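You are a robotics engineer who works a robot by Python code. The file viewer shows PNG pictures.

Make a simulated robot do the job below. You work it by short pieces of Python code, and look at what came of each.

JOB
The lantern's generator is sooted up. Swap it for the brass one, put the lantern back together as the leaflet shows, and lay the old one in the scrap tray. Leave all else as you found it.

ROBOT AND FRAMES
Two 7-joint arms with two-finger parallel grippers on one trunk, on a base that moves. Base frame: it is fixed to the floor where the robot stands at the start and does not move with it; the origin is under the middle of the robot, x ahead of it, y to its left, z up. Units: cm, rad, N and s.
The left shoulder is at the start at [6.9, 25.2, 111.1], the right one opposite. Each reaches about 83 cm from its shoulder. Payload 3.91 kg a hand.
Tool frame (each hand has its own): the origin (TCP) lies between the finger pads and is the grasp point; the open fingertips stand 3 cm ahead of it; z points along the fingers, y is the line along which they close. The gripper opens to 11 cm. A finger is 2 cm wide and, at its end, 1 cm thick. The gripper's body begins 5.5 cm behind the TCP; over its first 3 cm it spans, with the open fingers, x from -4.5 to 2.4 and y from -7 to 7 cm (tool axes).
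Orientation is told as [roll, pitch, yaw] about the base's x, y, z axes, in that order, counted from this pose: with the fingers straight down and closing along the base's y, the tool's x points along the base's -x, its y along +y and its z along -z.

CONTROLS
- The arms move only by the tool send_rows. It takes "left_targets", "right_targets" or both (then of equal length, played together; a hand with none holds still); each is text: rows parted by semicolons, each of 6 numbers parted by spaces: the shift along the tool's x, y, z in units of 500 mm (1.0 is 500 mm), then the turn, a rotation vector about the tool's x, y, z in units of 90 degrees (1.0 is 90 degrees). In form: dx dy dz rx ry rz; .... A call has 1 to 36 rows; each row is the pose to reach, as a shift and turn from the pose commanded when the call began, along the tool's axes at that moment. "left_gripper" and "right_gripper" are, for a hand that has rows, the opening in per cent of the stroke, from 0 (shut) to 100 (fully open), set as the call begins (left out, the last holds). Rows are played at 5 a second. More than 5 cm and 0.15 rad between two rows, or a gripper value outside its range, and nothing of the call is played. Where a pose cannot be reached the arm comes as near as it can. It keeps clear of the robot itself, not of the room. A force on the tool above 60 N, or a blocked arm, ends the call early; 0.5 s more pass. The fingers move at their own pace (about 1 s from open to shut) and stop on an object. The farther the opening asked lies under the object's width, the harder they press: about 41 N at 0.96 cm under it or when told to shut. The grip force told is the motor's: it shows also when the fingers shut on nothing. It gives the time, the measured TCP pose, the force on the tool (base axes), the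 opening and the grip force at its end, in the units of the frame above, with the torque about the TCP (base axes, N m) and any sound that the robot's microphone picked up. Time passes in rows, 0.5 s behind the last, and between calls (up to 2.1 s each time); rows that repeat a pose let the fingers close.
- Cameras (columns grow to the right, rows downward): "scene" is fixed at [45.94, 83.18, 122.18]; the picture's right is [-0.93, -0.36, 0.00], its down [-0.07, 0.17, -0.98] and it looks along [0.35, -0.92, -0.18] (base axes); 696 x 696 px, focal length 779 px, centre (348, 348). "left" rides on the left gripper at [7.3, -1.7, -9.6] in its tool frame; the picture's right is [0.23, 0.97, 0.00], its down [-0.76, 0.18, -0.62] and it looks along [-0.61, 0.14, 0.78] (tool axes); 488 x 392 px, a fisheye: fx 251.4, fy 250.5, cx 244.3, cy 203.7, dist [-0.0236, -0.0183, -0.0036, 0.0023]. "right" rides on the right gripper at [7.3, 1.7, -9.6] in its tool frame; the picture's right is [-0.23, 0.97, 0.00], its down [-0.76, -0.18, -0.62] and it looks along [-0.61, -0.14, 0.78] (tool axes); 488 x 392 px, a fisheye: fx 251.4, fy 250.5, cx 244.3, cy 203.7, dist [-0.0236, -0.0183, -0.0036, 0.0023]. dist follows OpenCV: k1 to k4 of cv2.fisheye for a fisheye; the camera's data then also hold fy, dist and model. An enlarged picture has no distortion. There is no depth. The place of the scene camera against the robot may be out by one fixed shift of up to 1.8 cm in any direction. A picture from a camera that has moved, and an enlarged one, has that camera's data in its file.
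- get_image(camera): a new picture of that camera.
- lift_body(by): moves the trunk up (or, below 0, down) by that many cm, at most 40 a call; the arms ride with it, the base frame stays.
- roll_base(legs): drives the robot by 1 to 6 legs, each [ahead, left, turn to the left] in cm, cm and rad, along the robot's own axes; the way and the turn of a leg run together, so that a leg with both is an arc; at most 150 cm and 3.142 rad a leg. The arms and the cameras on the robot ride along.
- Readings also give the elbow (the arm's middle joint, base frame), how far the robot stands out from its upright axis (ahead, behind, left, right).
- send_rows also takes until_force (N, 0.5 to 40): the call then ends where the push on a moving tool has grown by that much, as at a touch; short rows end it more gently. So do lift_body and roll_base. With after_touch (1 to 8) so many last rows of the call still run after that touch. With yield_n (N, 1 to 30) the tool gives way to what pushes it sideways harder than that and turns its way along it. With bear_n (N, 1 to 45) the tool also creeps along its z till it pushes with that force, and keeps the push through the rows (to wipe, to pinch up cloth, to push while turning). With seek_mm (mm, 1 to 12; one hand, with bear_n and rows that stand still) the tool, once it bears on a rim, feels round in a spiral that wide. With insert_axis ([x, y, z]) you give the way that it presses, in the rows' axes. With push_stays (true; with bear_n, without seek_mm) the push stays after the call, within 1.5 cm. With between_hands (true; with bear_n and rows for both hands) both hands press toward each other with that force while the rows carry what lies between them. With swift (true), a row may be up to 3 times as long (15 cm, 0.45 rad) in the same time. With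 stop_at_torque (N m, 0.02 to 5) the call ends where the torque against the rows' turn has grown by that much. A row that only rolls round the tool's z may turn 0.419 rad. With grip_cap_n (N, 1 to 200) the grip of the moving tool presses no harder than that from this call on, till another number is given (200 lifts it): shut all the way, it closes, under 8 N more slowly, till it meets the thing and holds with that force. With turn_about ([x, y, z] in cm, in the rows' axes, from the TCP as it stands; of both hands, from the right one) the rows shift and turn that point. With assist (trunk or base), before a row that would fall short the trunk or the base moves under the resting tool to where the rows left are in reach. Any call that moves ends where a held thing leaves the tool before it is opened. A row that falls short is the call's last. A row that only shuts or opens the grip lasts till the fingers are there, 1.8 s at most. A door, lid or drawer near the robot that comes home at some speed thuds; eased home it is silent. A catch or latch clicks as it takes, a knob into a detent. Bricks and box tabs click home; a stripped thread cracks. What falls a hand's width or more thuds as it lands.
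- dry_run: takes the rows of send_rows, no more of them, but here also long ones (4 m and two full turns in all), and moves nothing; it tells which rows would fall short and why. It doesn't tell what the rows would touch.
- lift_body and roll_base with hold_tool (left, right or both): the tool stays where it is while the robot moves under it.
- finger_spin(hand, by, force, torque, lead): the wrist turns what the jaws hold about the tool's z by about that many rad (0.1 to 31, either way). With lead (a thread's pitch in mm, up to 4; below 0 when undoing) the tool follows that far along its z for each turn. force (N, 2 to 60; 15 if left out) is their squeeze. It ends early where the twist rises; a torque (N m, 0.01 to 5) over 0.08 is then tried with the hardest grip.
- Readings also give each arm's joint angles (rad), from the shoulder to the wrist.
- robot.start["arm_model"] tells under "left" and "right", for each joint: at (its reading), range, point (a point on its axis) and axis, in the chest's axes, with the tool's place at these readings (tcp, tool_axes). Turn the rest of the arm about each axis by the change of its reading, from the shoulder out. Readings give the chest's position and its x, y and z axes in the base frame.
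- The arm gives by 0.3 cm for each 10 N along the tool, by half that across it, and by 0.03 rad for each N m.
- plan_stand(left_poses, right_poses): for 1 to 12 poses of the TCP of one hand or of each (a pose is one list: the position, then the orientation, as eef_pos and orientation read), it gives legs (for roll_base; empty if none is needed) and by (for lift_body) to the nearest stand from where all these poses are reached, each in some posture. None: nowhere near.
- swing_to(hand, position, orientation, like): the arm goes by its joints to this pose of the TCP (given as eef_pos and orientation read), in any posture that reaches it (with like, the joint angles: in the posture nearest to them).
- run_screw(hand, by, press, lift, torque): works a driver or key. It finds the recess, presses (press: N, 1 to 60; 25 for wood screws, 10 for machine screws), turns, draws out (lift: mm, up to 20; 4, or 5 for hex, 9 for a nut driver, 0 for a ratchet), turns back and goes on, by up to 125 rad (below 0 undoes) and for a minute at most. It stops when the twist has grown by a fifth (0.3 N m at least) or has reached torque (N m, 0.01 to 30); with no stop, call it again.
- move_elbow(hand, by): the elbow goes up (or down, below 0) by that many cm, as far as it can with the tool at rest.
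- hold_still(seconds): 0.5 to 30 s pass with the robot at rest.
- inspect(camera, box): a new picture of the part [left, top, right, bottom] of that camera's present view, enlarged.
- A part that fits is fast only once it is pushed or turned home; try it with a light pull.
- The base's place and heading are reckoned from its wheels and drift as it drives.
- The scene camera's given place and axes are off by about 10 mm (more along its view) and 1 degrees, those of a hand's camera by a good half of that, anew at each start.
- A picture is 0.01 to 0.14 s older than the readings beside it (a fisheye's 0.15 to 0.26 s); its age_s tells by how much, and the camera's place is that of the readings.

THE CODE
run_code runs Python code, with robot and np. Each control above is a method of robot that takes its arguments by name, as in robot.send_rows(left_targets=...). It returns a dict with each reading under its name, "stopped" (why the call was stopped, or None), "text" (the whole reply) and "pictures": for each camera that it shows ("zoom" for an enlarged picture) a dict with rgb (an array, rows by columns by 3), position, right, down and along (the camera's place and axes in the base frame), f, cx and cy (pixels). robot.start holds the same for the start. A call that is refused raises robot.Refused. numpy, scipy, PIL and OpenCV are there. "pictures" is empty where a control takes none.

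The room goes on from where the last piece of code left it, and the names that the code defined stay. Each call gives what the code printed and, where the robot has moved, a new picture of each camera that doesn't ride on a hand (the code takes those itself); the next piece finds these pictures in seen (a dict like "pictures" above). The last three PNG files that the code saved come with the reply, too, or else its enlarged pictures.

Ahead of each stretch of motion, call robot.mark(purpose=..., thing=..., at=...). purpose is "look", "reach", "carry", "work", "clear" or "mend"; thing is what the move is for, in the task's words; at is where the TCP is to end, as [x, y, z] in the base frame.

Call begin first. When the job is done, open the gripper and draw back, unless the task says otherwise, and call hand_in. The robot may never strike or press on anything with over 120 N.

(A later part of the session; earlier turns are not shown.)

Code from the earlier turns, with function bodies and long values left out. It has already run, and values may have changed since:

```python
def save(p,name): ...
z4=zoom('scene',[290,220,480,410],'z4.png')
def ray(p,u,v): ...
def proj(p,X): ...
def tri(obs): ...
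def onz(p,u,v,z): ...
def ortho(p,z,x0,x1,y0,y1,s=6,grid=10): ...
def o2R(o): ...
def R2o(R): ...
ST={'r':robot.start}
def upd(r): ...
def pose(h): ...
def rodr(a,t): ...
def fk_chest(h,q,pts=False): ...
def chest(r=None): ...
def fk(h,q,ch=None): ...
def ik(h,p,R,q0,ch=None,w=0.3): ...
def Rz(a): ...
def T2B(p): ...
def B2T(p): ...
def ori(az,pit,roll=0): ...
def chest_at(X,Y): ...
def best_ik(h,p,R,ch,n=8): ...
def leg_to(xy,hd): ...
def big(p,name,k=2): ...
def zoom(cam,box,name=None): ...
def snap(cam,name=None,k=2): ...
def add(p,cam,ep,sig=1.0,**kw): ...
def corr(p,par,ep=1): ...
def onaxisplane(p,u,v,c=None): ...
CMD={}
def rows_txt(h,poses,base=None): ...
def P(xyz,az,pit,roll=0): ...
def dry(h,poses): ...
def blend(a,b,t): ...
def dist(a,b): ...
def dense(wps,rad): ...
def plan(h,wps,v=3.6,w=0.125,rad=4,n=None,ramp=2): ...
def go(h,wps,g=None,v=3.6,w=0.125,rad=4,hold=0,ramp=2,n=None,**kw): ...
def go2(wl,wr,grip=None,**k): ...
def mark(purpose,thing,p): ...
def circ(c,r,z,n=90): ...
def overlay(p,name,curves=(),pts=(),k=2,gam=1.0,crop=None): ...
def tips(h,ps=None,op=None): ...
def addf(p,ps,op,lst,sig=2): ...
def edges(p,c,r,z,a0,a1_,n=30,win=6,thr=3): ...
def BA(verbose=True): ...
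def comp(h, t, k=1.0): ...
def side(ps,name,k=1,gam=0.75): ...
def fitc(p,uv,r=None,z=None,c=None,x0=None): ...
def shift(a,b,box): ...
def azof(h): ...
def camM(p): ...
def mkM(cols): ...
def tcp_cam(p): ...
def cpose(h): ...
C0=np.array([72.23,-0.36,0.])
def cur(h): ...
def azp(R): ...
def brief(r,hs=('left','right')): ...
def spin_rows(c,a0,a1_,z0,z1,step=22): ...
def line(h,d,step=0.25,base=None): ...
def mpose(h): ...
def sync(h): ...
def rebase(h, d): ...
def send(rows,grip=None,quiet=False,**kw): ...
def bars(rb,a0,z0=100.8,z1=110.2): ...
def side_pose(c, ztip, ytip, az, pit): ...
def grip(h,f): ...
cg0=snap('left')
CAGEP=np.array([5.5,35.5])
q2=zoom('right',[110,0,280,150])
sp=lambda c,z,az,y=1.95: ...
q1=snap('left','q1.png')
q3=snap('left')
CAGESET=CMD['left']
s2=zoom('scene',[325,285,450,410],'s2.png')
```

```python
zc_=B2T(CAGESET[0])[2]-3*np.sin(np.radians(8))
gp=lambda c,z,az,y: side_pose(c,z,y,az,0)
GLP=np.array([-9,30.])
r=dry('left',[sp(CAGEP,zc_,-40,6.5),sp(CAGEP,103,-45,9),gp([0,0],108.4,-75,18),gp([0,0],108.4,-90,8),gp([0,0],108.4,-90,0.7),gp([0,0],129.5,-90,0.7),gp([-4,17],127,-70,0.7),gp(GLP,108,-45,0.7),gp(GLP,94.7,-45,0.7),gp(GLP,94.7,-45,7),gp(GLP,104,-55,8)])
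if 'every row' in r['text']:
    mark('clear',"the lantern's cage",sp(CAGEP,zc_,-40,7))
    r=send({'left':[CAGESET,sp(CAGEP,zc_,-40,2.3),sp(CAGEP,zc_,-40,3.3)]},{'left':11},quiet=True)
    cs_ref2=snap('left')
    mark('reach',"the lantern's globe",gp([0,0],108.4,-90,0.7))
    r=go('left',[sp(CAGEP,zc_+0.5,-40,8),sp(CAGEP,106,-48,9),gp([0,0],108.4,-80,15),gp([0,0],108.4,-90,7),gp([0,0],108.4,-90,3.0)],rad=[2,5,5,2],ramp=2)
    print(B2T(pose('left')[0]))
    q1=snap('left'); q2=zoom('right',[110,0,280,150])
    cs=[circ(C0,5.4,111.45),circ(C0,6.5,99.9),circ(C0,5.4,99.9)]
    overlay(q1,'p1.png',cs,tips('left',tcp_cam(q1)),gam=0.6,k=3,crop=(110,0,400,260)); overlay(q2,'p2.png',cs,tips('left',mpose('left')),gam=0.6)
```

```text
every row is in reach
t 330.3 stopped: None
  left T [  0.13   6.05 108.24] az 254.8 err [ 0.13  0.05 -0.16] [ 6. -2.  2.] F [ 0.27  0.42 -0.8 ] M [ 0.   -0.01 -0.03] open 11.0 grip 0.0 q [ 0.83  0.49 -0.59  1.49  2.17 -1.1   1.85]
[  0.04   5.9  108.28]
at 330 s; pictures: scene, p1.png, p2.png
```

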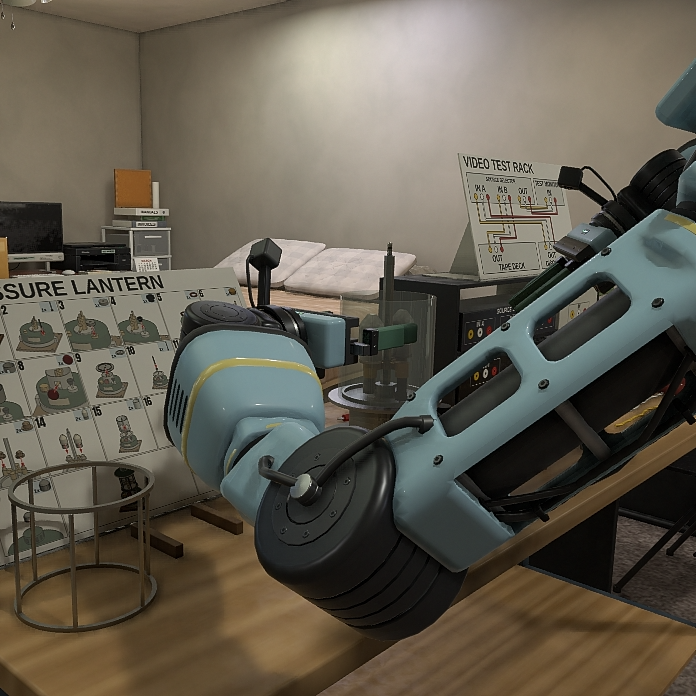

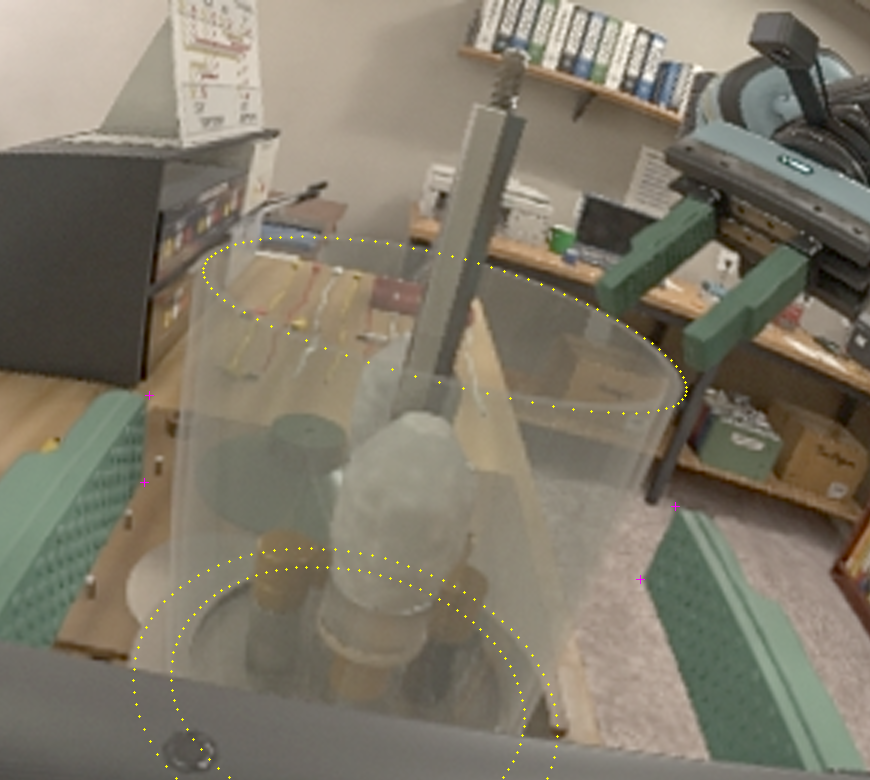

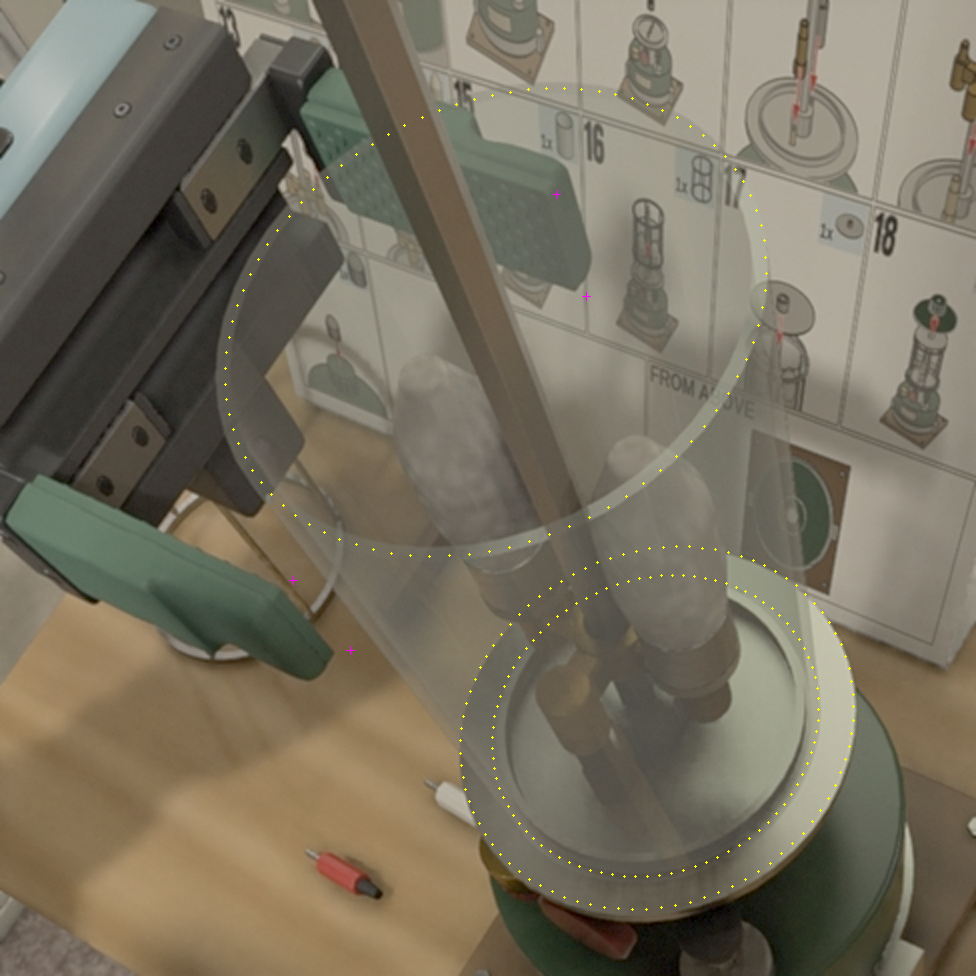

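```python
tg=gp([0,0],108.4,-90,0.7)
r=send({'left':plan('left',[tg],v=0.4)},until_force=2)
if r['stopped'] is None:
    r=grip('left',14)
    GLG=CMD['left']; gl0=snap('left'); gl0r=zoom('right',[110,0,280,150]); gl0s=zoom('scene',[325,285,450,410])
    mark('carry',"the lantern's globe",gp(GLP,94.7,-45,0.7))
    r=send({'left':line('left',[0,0,1.2],0.3)},until_force=8)
    gl1=snap('left'); gl1r=zoom('right',[110,0,280,150]); gl1s=zoom('scene',[325,285,450,410])
    side([gl0,gl1],'p1.png',1.6,0.65); side([gl0r,gl1r],'p2.png',1.5,0.65); side([gl0s,gl1s],'p3.png',1,0.65)
```

```text
t 332.2 stopped: None
  left T [  0.04   3.7  108.27] az 257.3 err [ 0.04  0.   -0.13] [ 5. -1.  4.] F [ 0.42  0.9  -0.6 ] M [-0.02 -0.02 -0.01] open 11.0 grip 0.1 q [ 0.85  0.46 -0.64  1.49  2.16 -1.06  1.86]
t 333.0 stopped: None
  left T [  0.04   3.7  108.28] az 255.1 err [ 0.04  0.   -0.12] [ 4. -1.  4.] F [-0.12 -0.14  1.04] M [-0.03  0.02  0.04] open 10.72 grip 12.5 q [ 0.85  0.46 -0.64  1.49  2.16 -1.06  1.86]
t 334.3 stopped: None
  left T [ -0.05   3.67 109.43] az 264.9 err [-0.05 -0.03 -0.17] [ 8. -1.  5.] F [ 0.12  1.11 -1.9 ] M [ 0.08 -0.02 -0.02] open 10.72 grip 11.8 q [ 0.87  0.47 -0.64  1.51  2.15 -1.04  1.9 ]
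at 334 s; pictures: scene, p1.png, p2.png, p3.png
```

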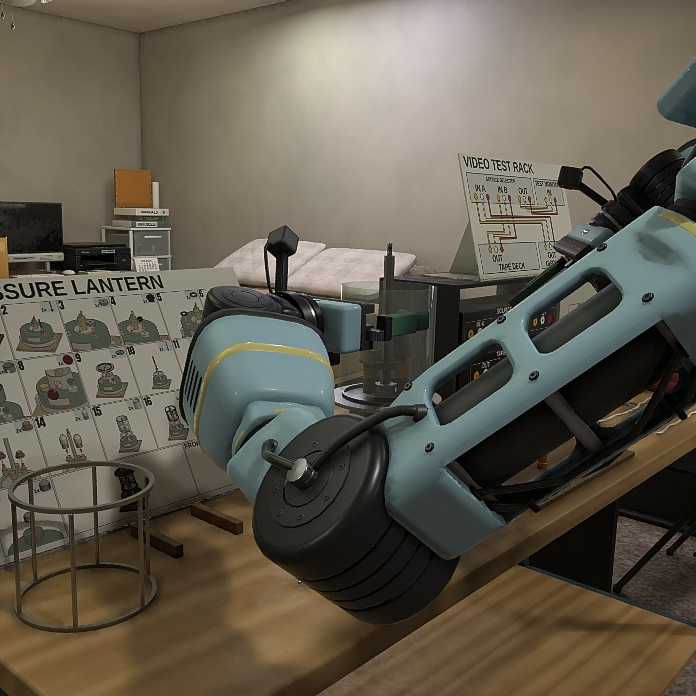

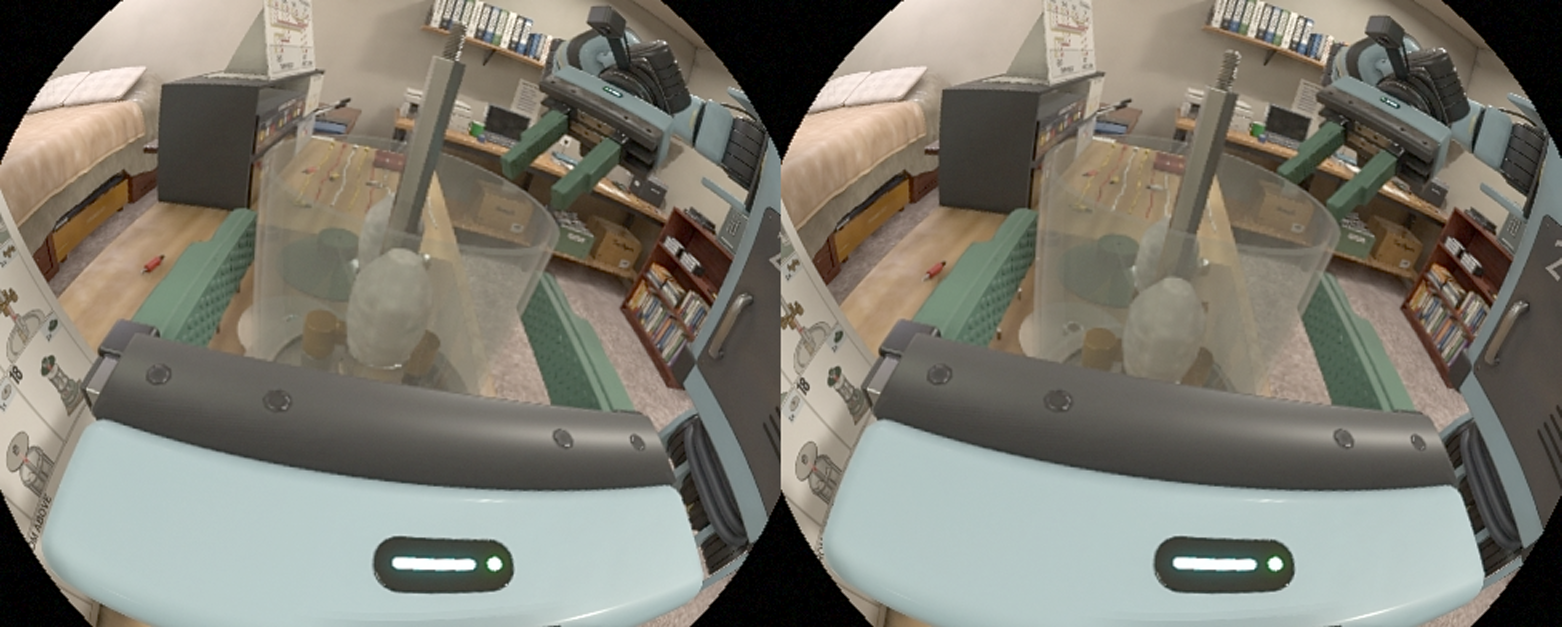

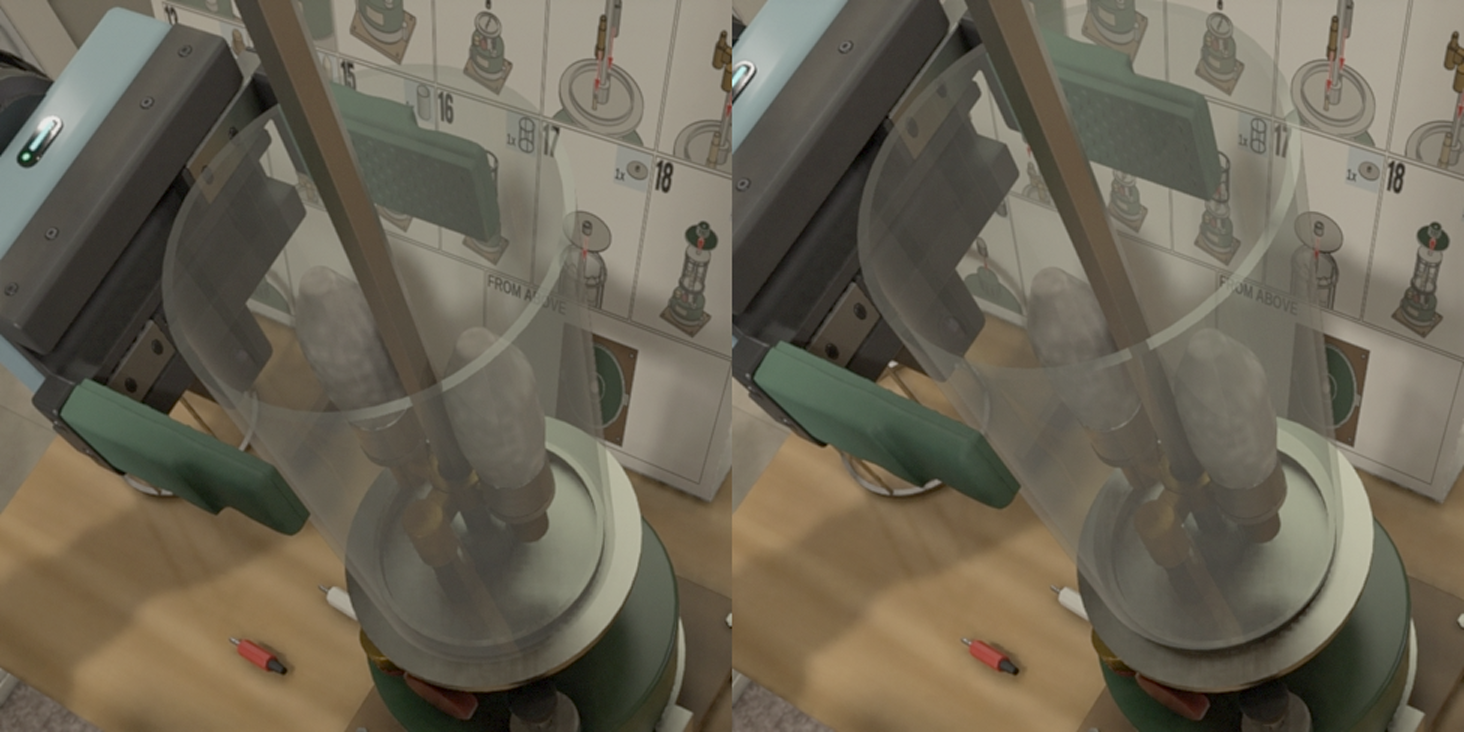

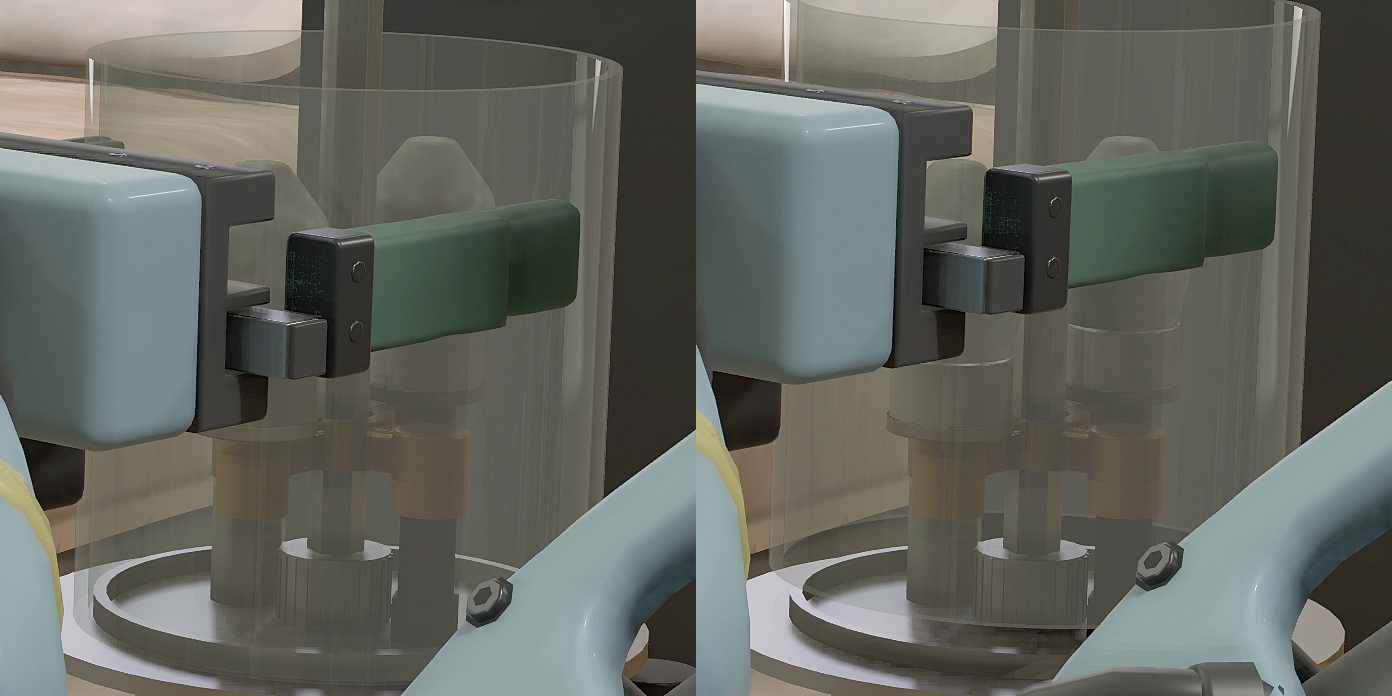

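```python
glass_ref=dict(left=gl1,right=gl1r,scene=gl1s,cmd=CMD['left'])
gz1=zoom('left',[150,60,370,280])
r=send({'left':line('left',[0,0,9.5],0.5)},until_force=3.5)
gz2=zoom('left',[150,60,370,280]); side([gz1,gz2],'p1.png',1.6,0.65)
```

```text
t 338.6 stopped: None
  left T [ -0.09   3.56 118.84] az 255.7 err [-0.09 -0.14 -0.26] [ 7. -2.  3.] F [-0.2   0.25 -2.8 ] M [ 0.11 -0.02  0.02] open 10.72 grip 11.7 q [ 1.02  0.5  -0.63  1.61  2.13 -1.01  2.13]
at 339 s; pictures: scene, p1.png
```

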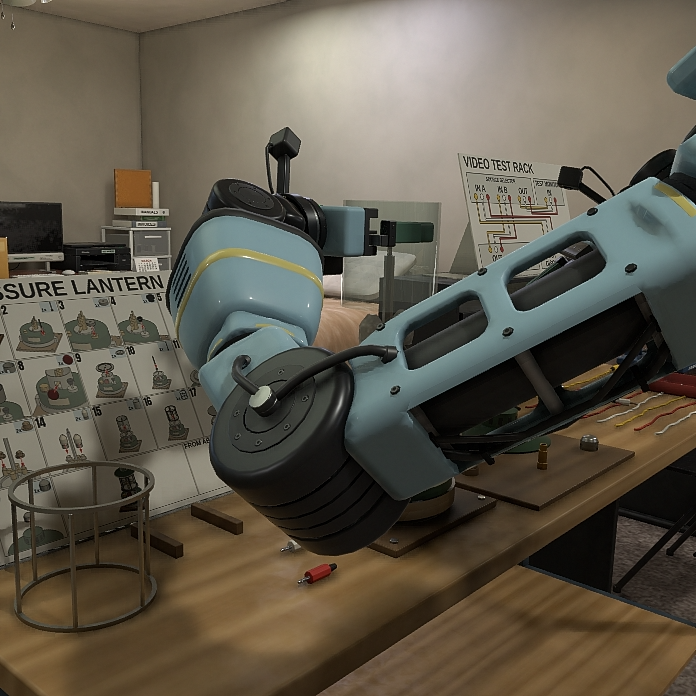

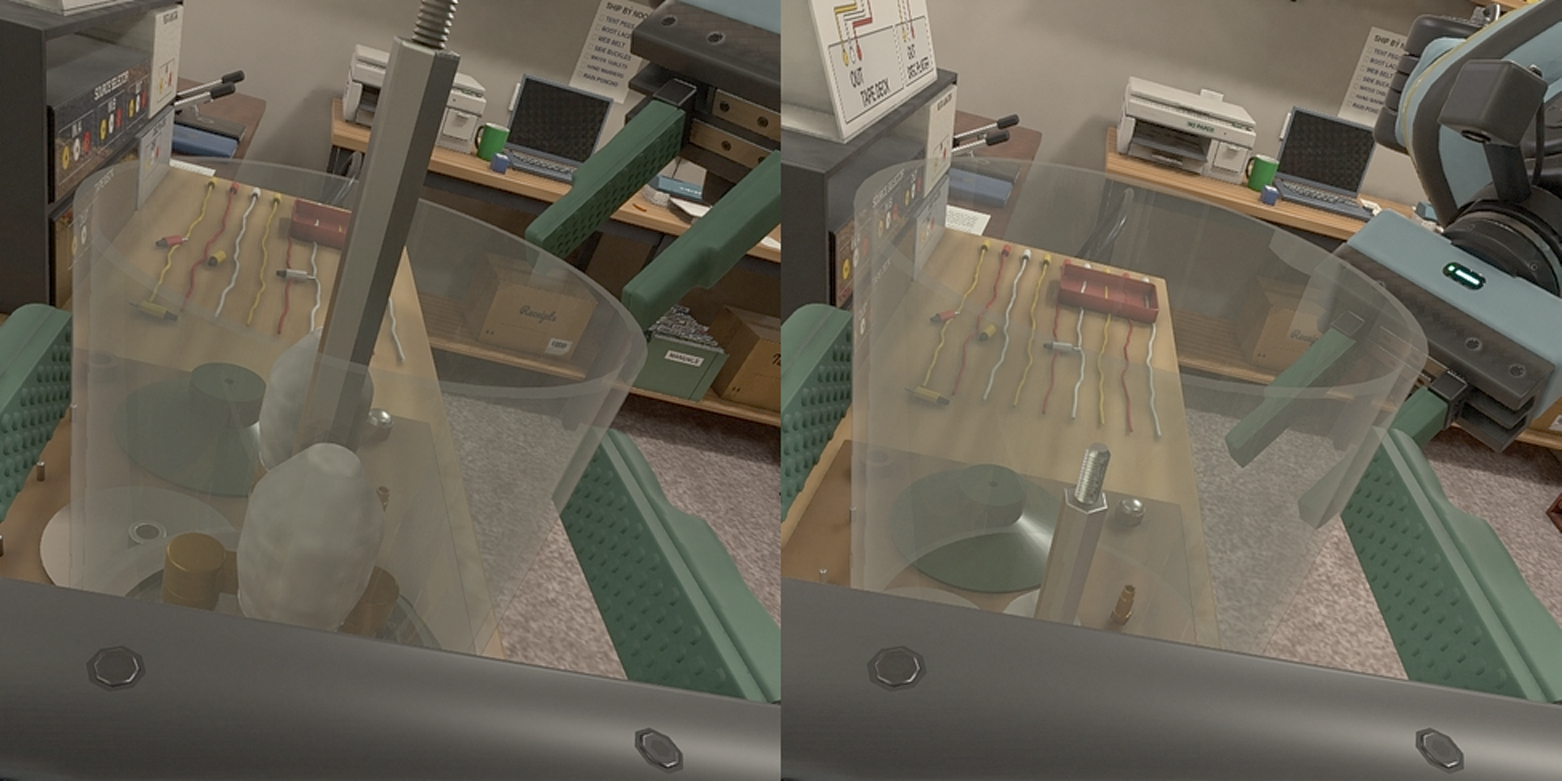

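```python
print(B2T(ST['r']['left_elbow']))
GLP=np.array([-9,31.])
r=go('left',[gp([0,0],130.5,-90,0.7),gp([-4.5,18],128,-70,0.7),gp(GLP,109,-45,0.7),gp(GLP,96.0,-45,0.7)],rad=[2.2,9,6],ramp=4,v=3.0)
print(B2T(ST['r']['left_elbow']))
gz3=zoom('left',[150,60,370,280])
r=send({'left':line('left',[0,0,-2.0],0.2)},until_force=2.5)
gz4=zoom('left',[150,60,370,280]); side([gz3,gz4],'p1.png',1.6,0.65)
```

```text
[-24.13  37.46 107.31]
t 344.3 stopped: None
  left T [-11.41  33.7   95.91] az 273.1 err [ 0.2   0.08 -0.09] [4. 0. 6.] F [-0.36 -0.77 -2.  ] M [ 0.05  0.06 -0.01] open 10.72 grip 11.7 q [-0.19  0.58  0.29  1.81  2.2  -0.88  1.57]
[-55.43  41.97  98.42]
t 346.5 stopped: stopped in row 9 (left hand): the force on the tool changed by as much as was asked; the commanded pose now lies on the row's line, as far along as the tool got
  left T [-11.55  33.62  94.57] az 221.4 err [ 0.07  0.   -0.  ] [ 0. -0.  6.] F [ 0.08 -0.5   0.7 ] M [-0.01  0.09  0.03] open 10.72 grip 12.3 q [-0.18  0.56  0.28  1.77  2.21 -0.91  1.53]
  > stopped in row 9 (left hand): the force on the tool changed by as much as was asked; the commanded pose now lies on the row's line, as far along as the tool got
at 346 s; pictures: scene, p1.png
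```

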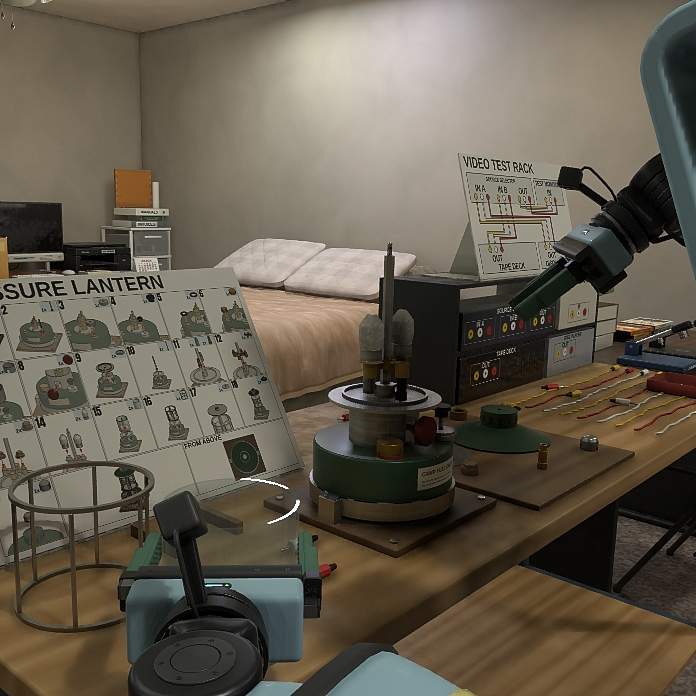

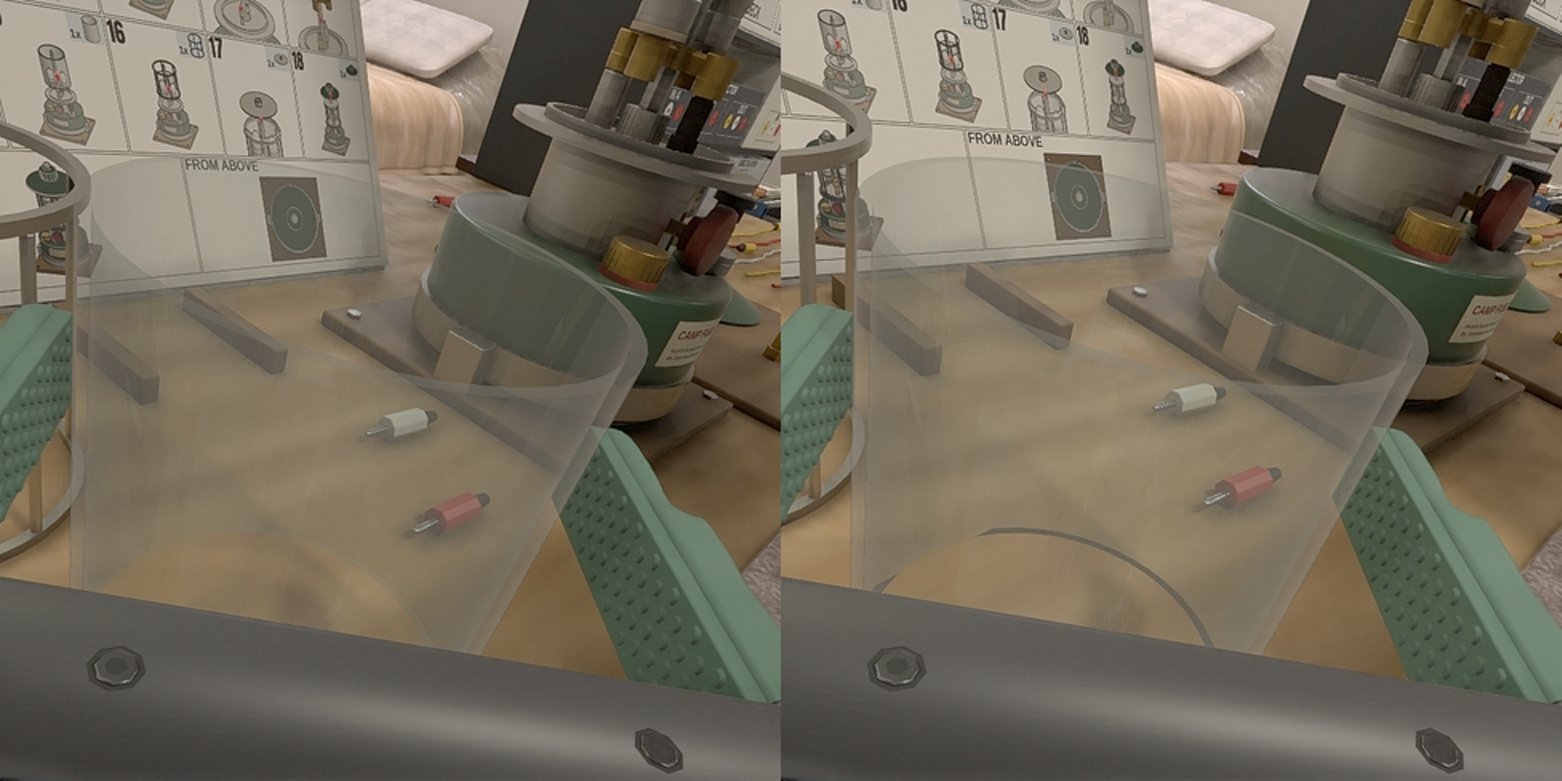

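```python
GLSET=CMD['left']; gs_ref=gz4
s4=zoom('scene',[345,335,425,415]); r4=zoom('right',[165,45,255,135])
side([s4],'s4.png',1.6,0.6); side([r4],'r4.png',2.2,0.65)
lb=zoom('left',[280,20,380,130]); side([lb],'lb.png',2.2,0.65)
```

```text
at 346 s; pictures: s4.png, r4.png, lb.png
```

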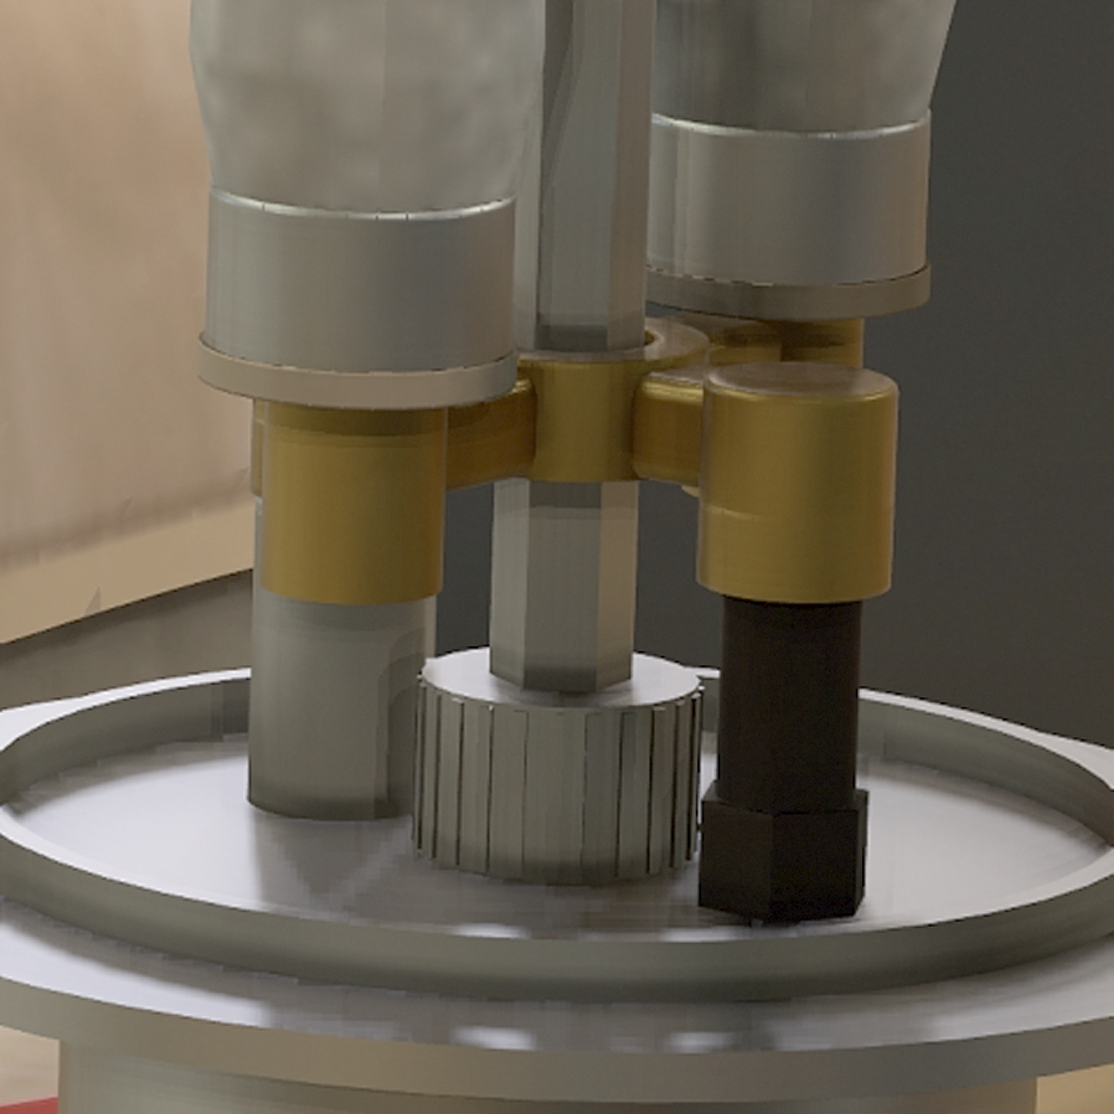

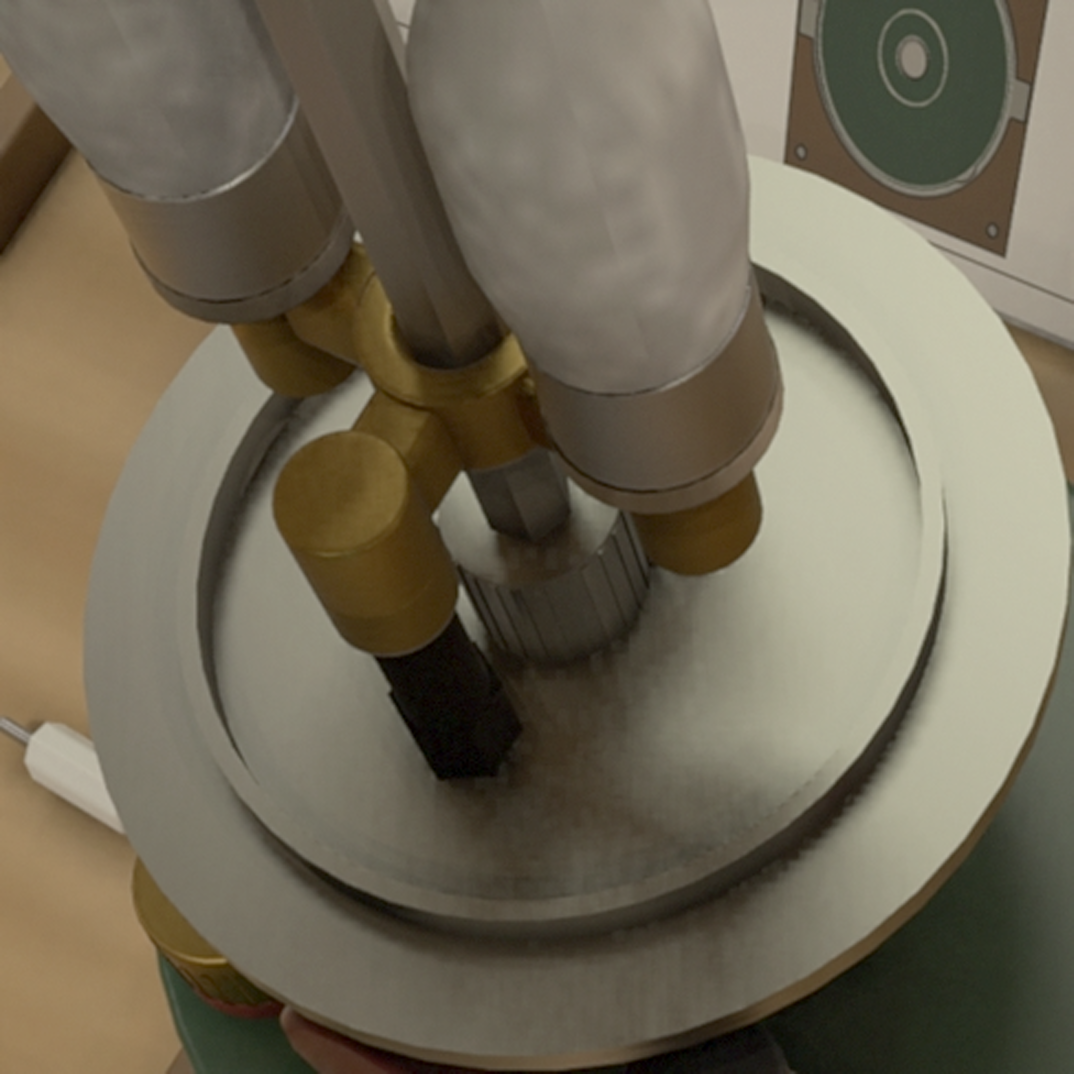

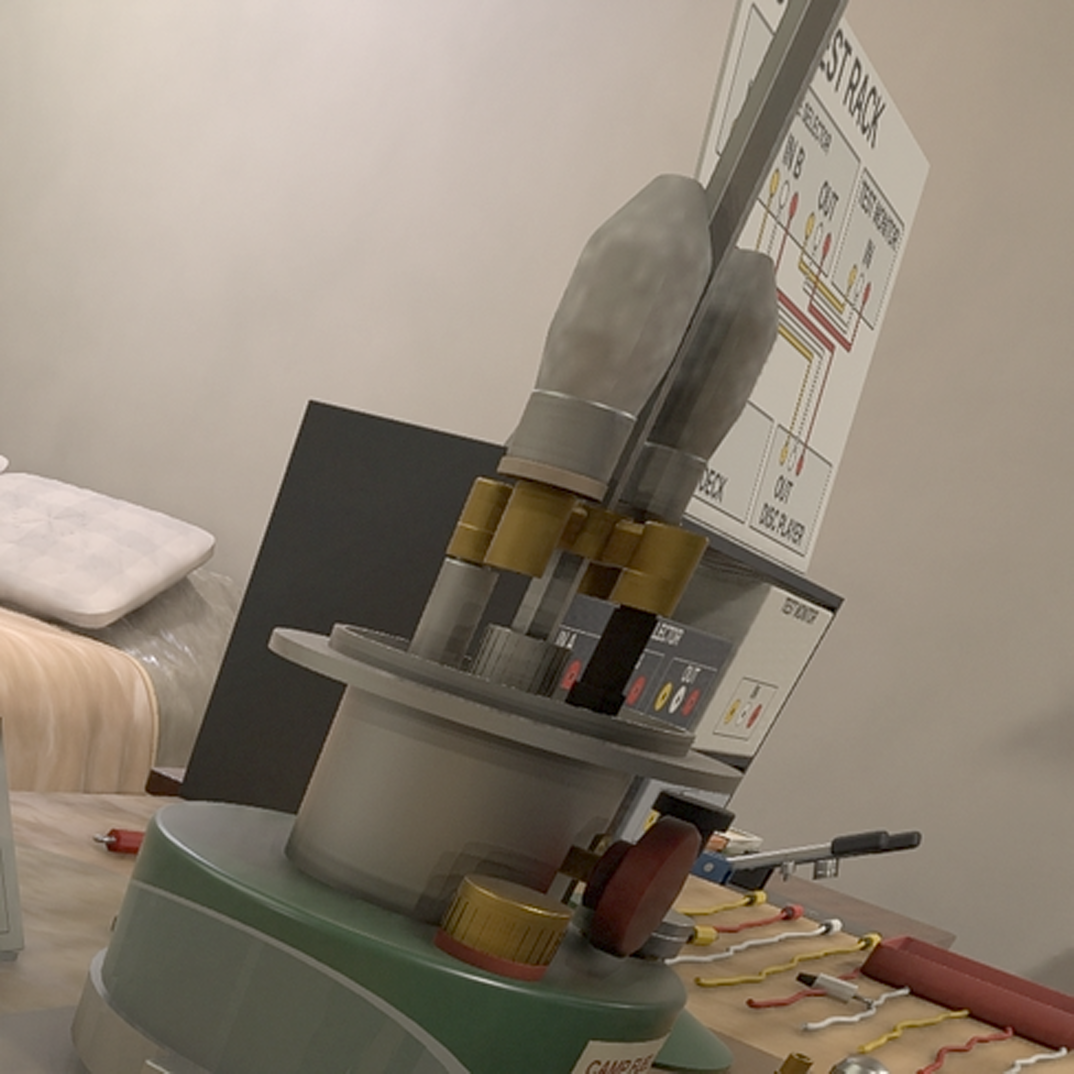

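```python
def cT(x,y,r,z,n=24): return circ(T2B([x,y,0]),r,z,n)
ZP=99.9
def model(dz=0,gx=-2.4):
    return [cT(0,0,1.2,ZP+1.4,36),cT(gx,0,0.8,104.25+dz),cT(gx,0,0.8,102.55+dz),cT(2.4,0,0.8,104.25+dz),cT(2.4,0,0.8,102.55+dz),cT(gx,0,0.66,ZP),cT(0,2.9,1.3,104.3+dz),cT(0,-2.9,1.3,104.3+dz),cT(0,0,5.0,ZP+0.45,80),cT(0,0,6.5,ZP,80)]
overlay(s4,'s4.png',model(),k=2,gam=0.6); overlay(r4,'r4.png',model(),k=2,gam=0.65); overlay(lb,'lb.png',model(),k=2,gam=0.65)
```

```text
at 346 s; pictures: s4.png, r4.png, lb.png
```

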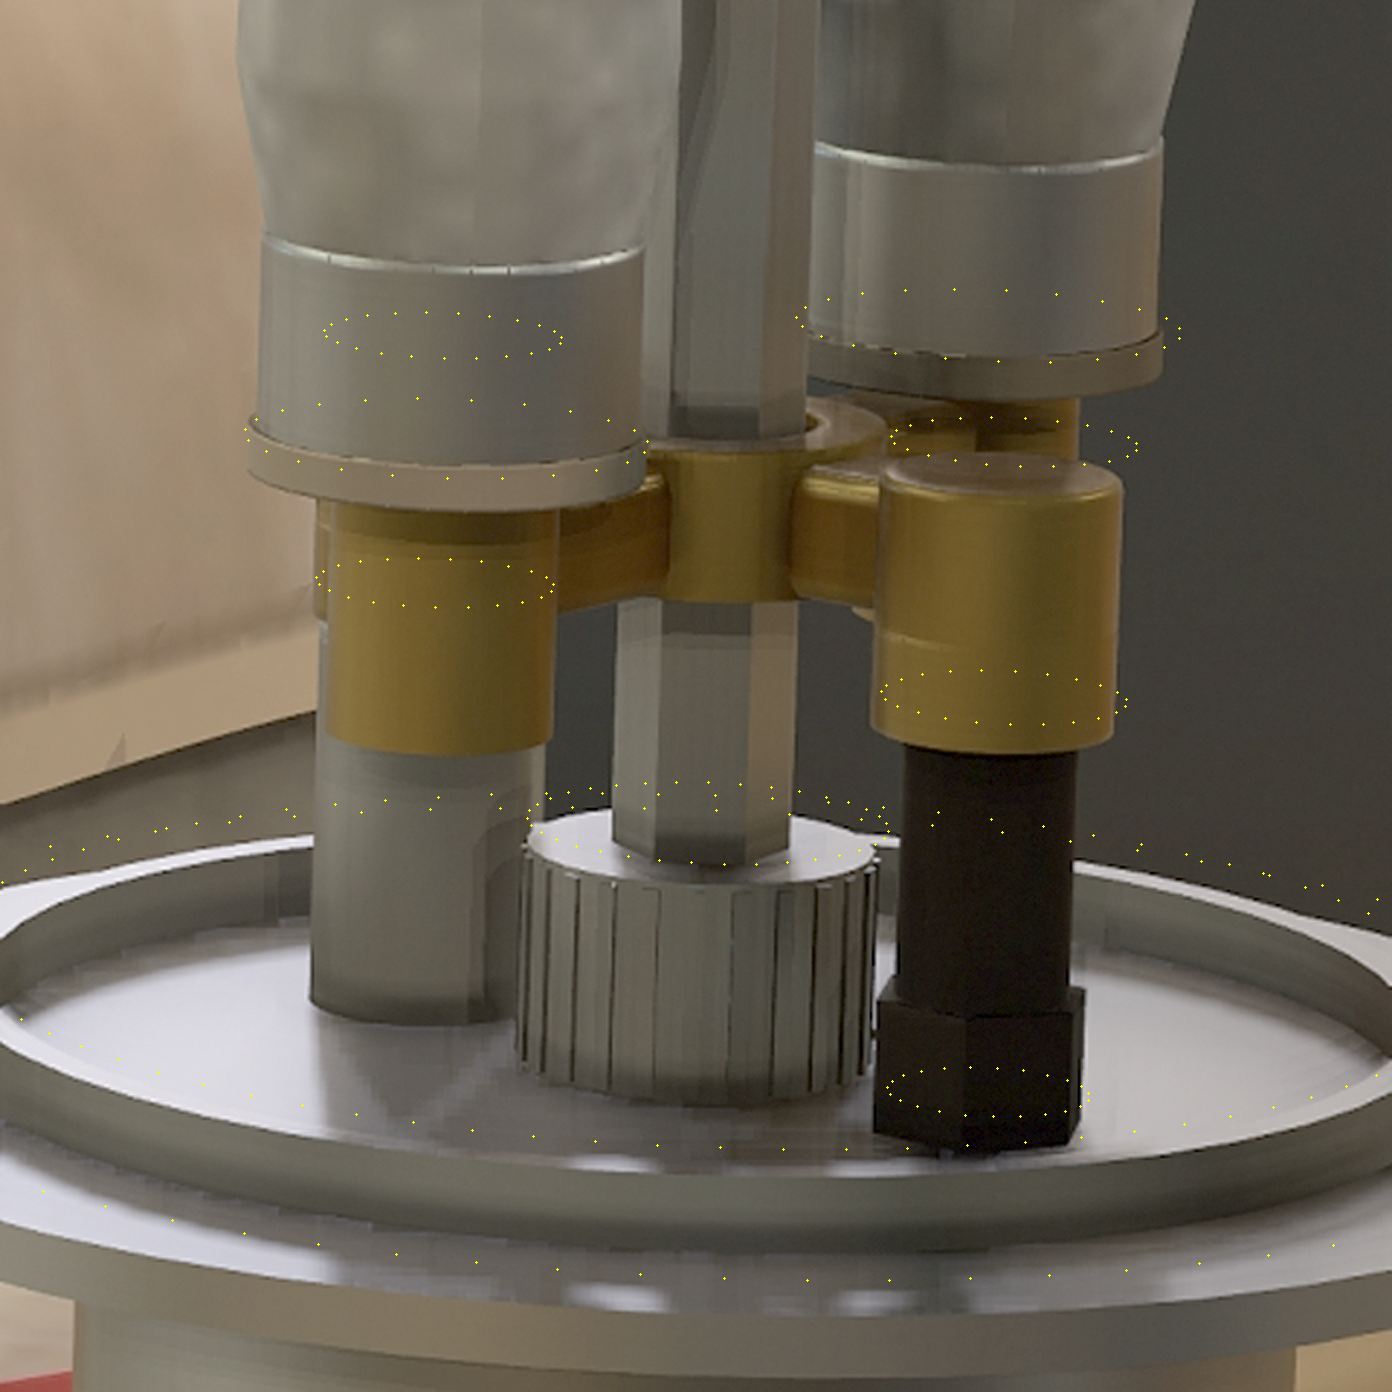

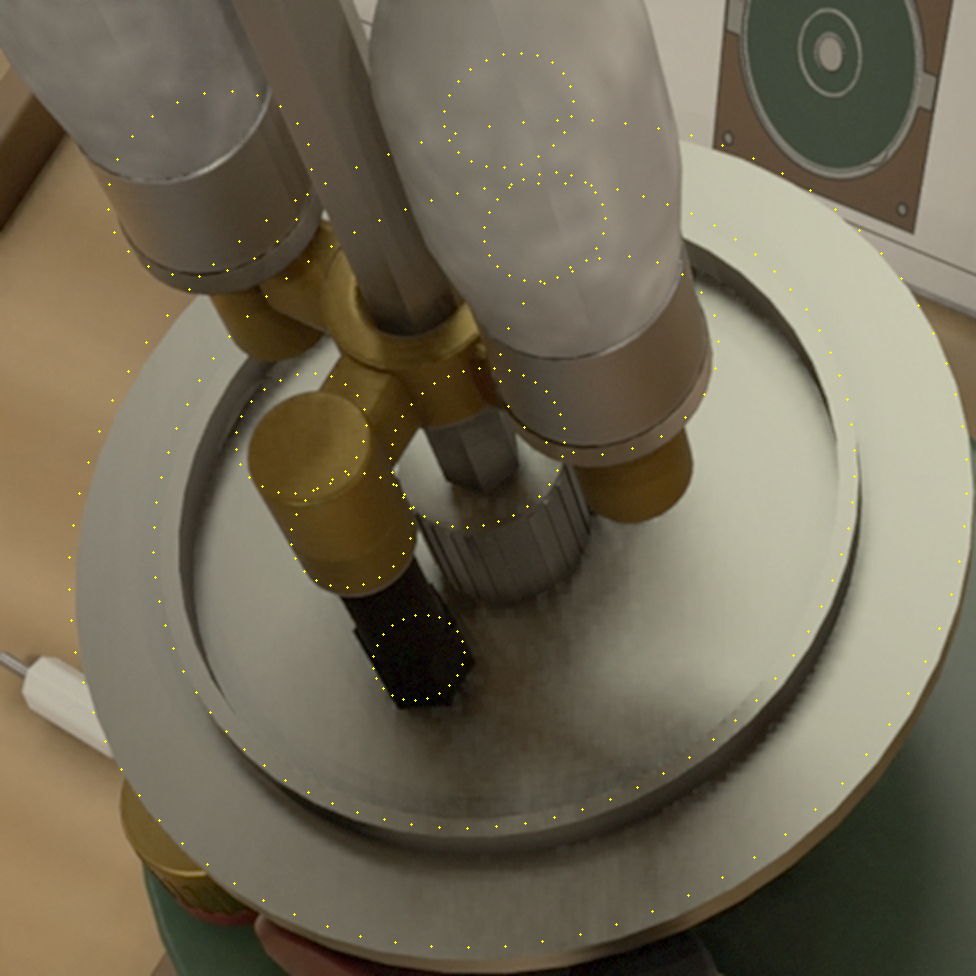

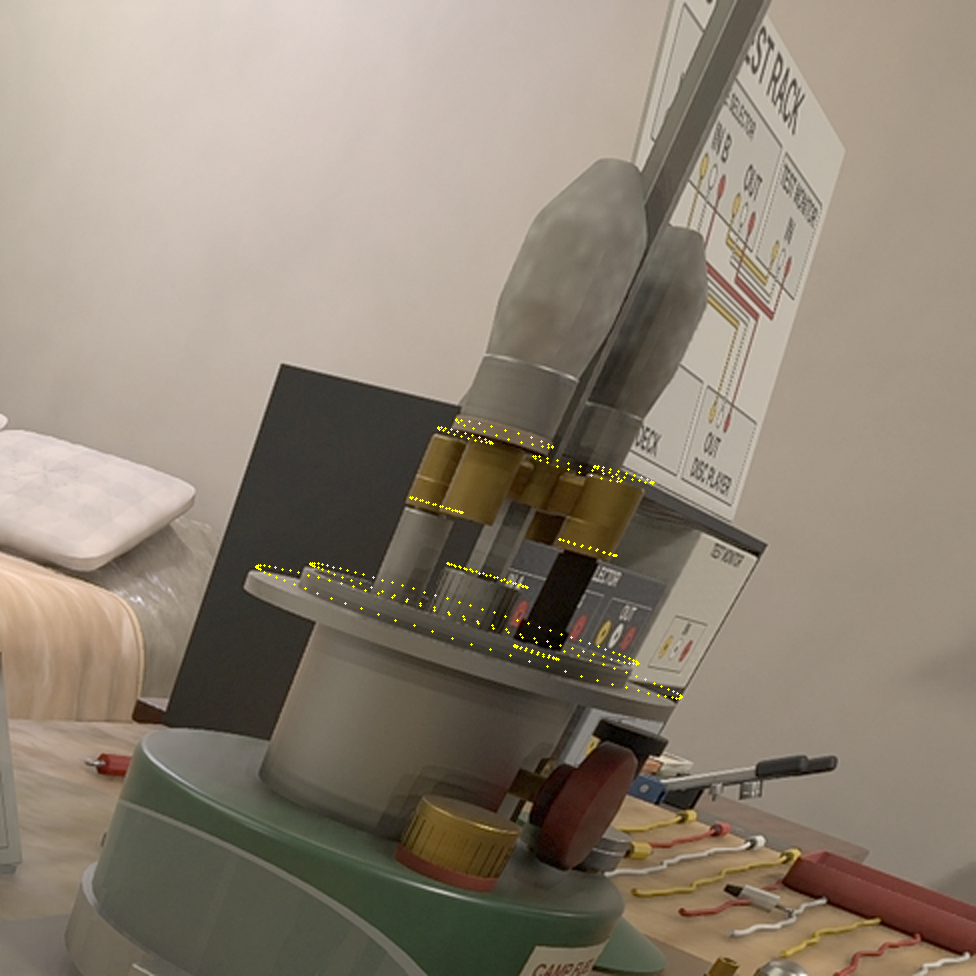

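```python
ZP=99.72
def model(dz=0,gx=-2.4):
    return [cT(0,0,1.2,ZP+1.4,36),cT(gx,0,0.8,104.03+dz),cT(gx,0,0.8,102.35+dz),cT(2.4,0,0.8,104.03+dz),cT(2.4,0,0.8,102.35+dz),cT(gx,0,0.66,ZP),cT(0,2.9,1.3,104.1+dz),cT(0,-2.9,1.3,104.1+dz),cT(0,0,5.0,ZP+0.45,80),cT(0,0,6.5,ZP,80)]
def at_pose(pt,az,pit,back):
    R=ori(az,pit); return (T2B(pt)-back*R[:,2],R)
mp=lambda z,b=0: at_pose([0,0,z],-90,22,2.0+b)
zg=B2T(GLSET[0])[2]
w1=[gp(GLP,zg,-45,3.6),side_pose(GLP,103,4.2,-50,8)]
w2=[side_pose([-4,19],108,4.0,-72,18),mp(103.65,9),mp(103.65,4)]
r=dry('left',w1+w2+[mp(103.65),mp(113)])
if 'every row' in r['text']:
    mark('clear',"the lantern's globe",w1[-1])
    r=send({'left':[GLSET,GLSET,gp(GLP,zg,-45,1.0),gp(GLP,zg,-45,1.7)]},{'left':11},quiet=True)
    gs_ref2=zoom('left',[150,60,370,280])
    r=go('left',w1,rad=1.5,ramp=1,v=3)
    mark('reach',"the lantern's burner",mp(103.65))
    r=go('left',w2,g=8.2,rad=[5,3],ramp=2)
    print(B2T(ST['r']['left_elbow']))
    q1=zoom('left',[164,90,324,250]); overlay(q1,'p1.png',model(),gam=0.65); side([gs_ref,gs_ref2],'p2.png',1.3,0.65)
```

```text
every row is in reach
t 349.1 stopped: None
  left T [-13.69  36.51 103.43] az 307.7 err [-0.08  0.02  0.01] [ 7. -3.  3.] F [ 0.25  0.2  -0.9 ] M [ 0.02 -0.02  0.02] open 11.0 grip 0.0 q [-0.33  0.82  0.47  1.97  2.22 -0.91  1.81]
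t 352.0 stopped: None
  left T [  0.1    5.42 105.77] az 270.2 err [ 0.1  -0.14 -0.12] [-1.  2. -1.] F [ 0.47  0.17 -0.8 ] M [-0.01  0.02  0.01] open 8.3 grip 0.1 q [ 0.94  0.52 -0.68  1.55  1.83 -1.19  2.13]
[-26.    38.15 105.02]
at 352 s; pictures: scene, p1.png, p2.png
```

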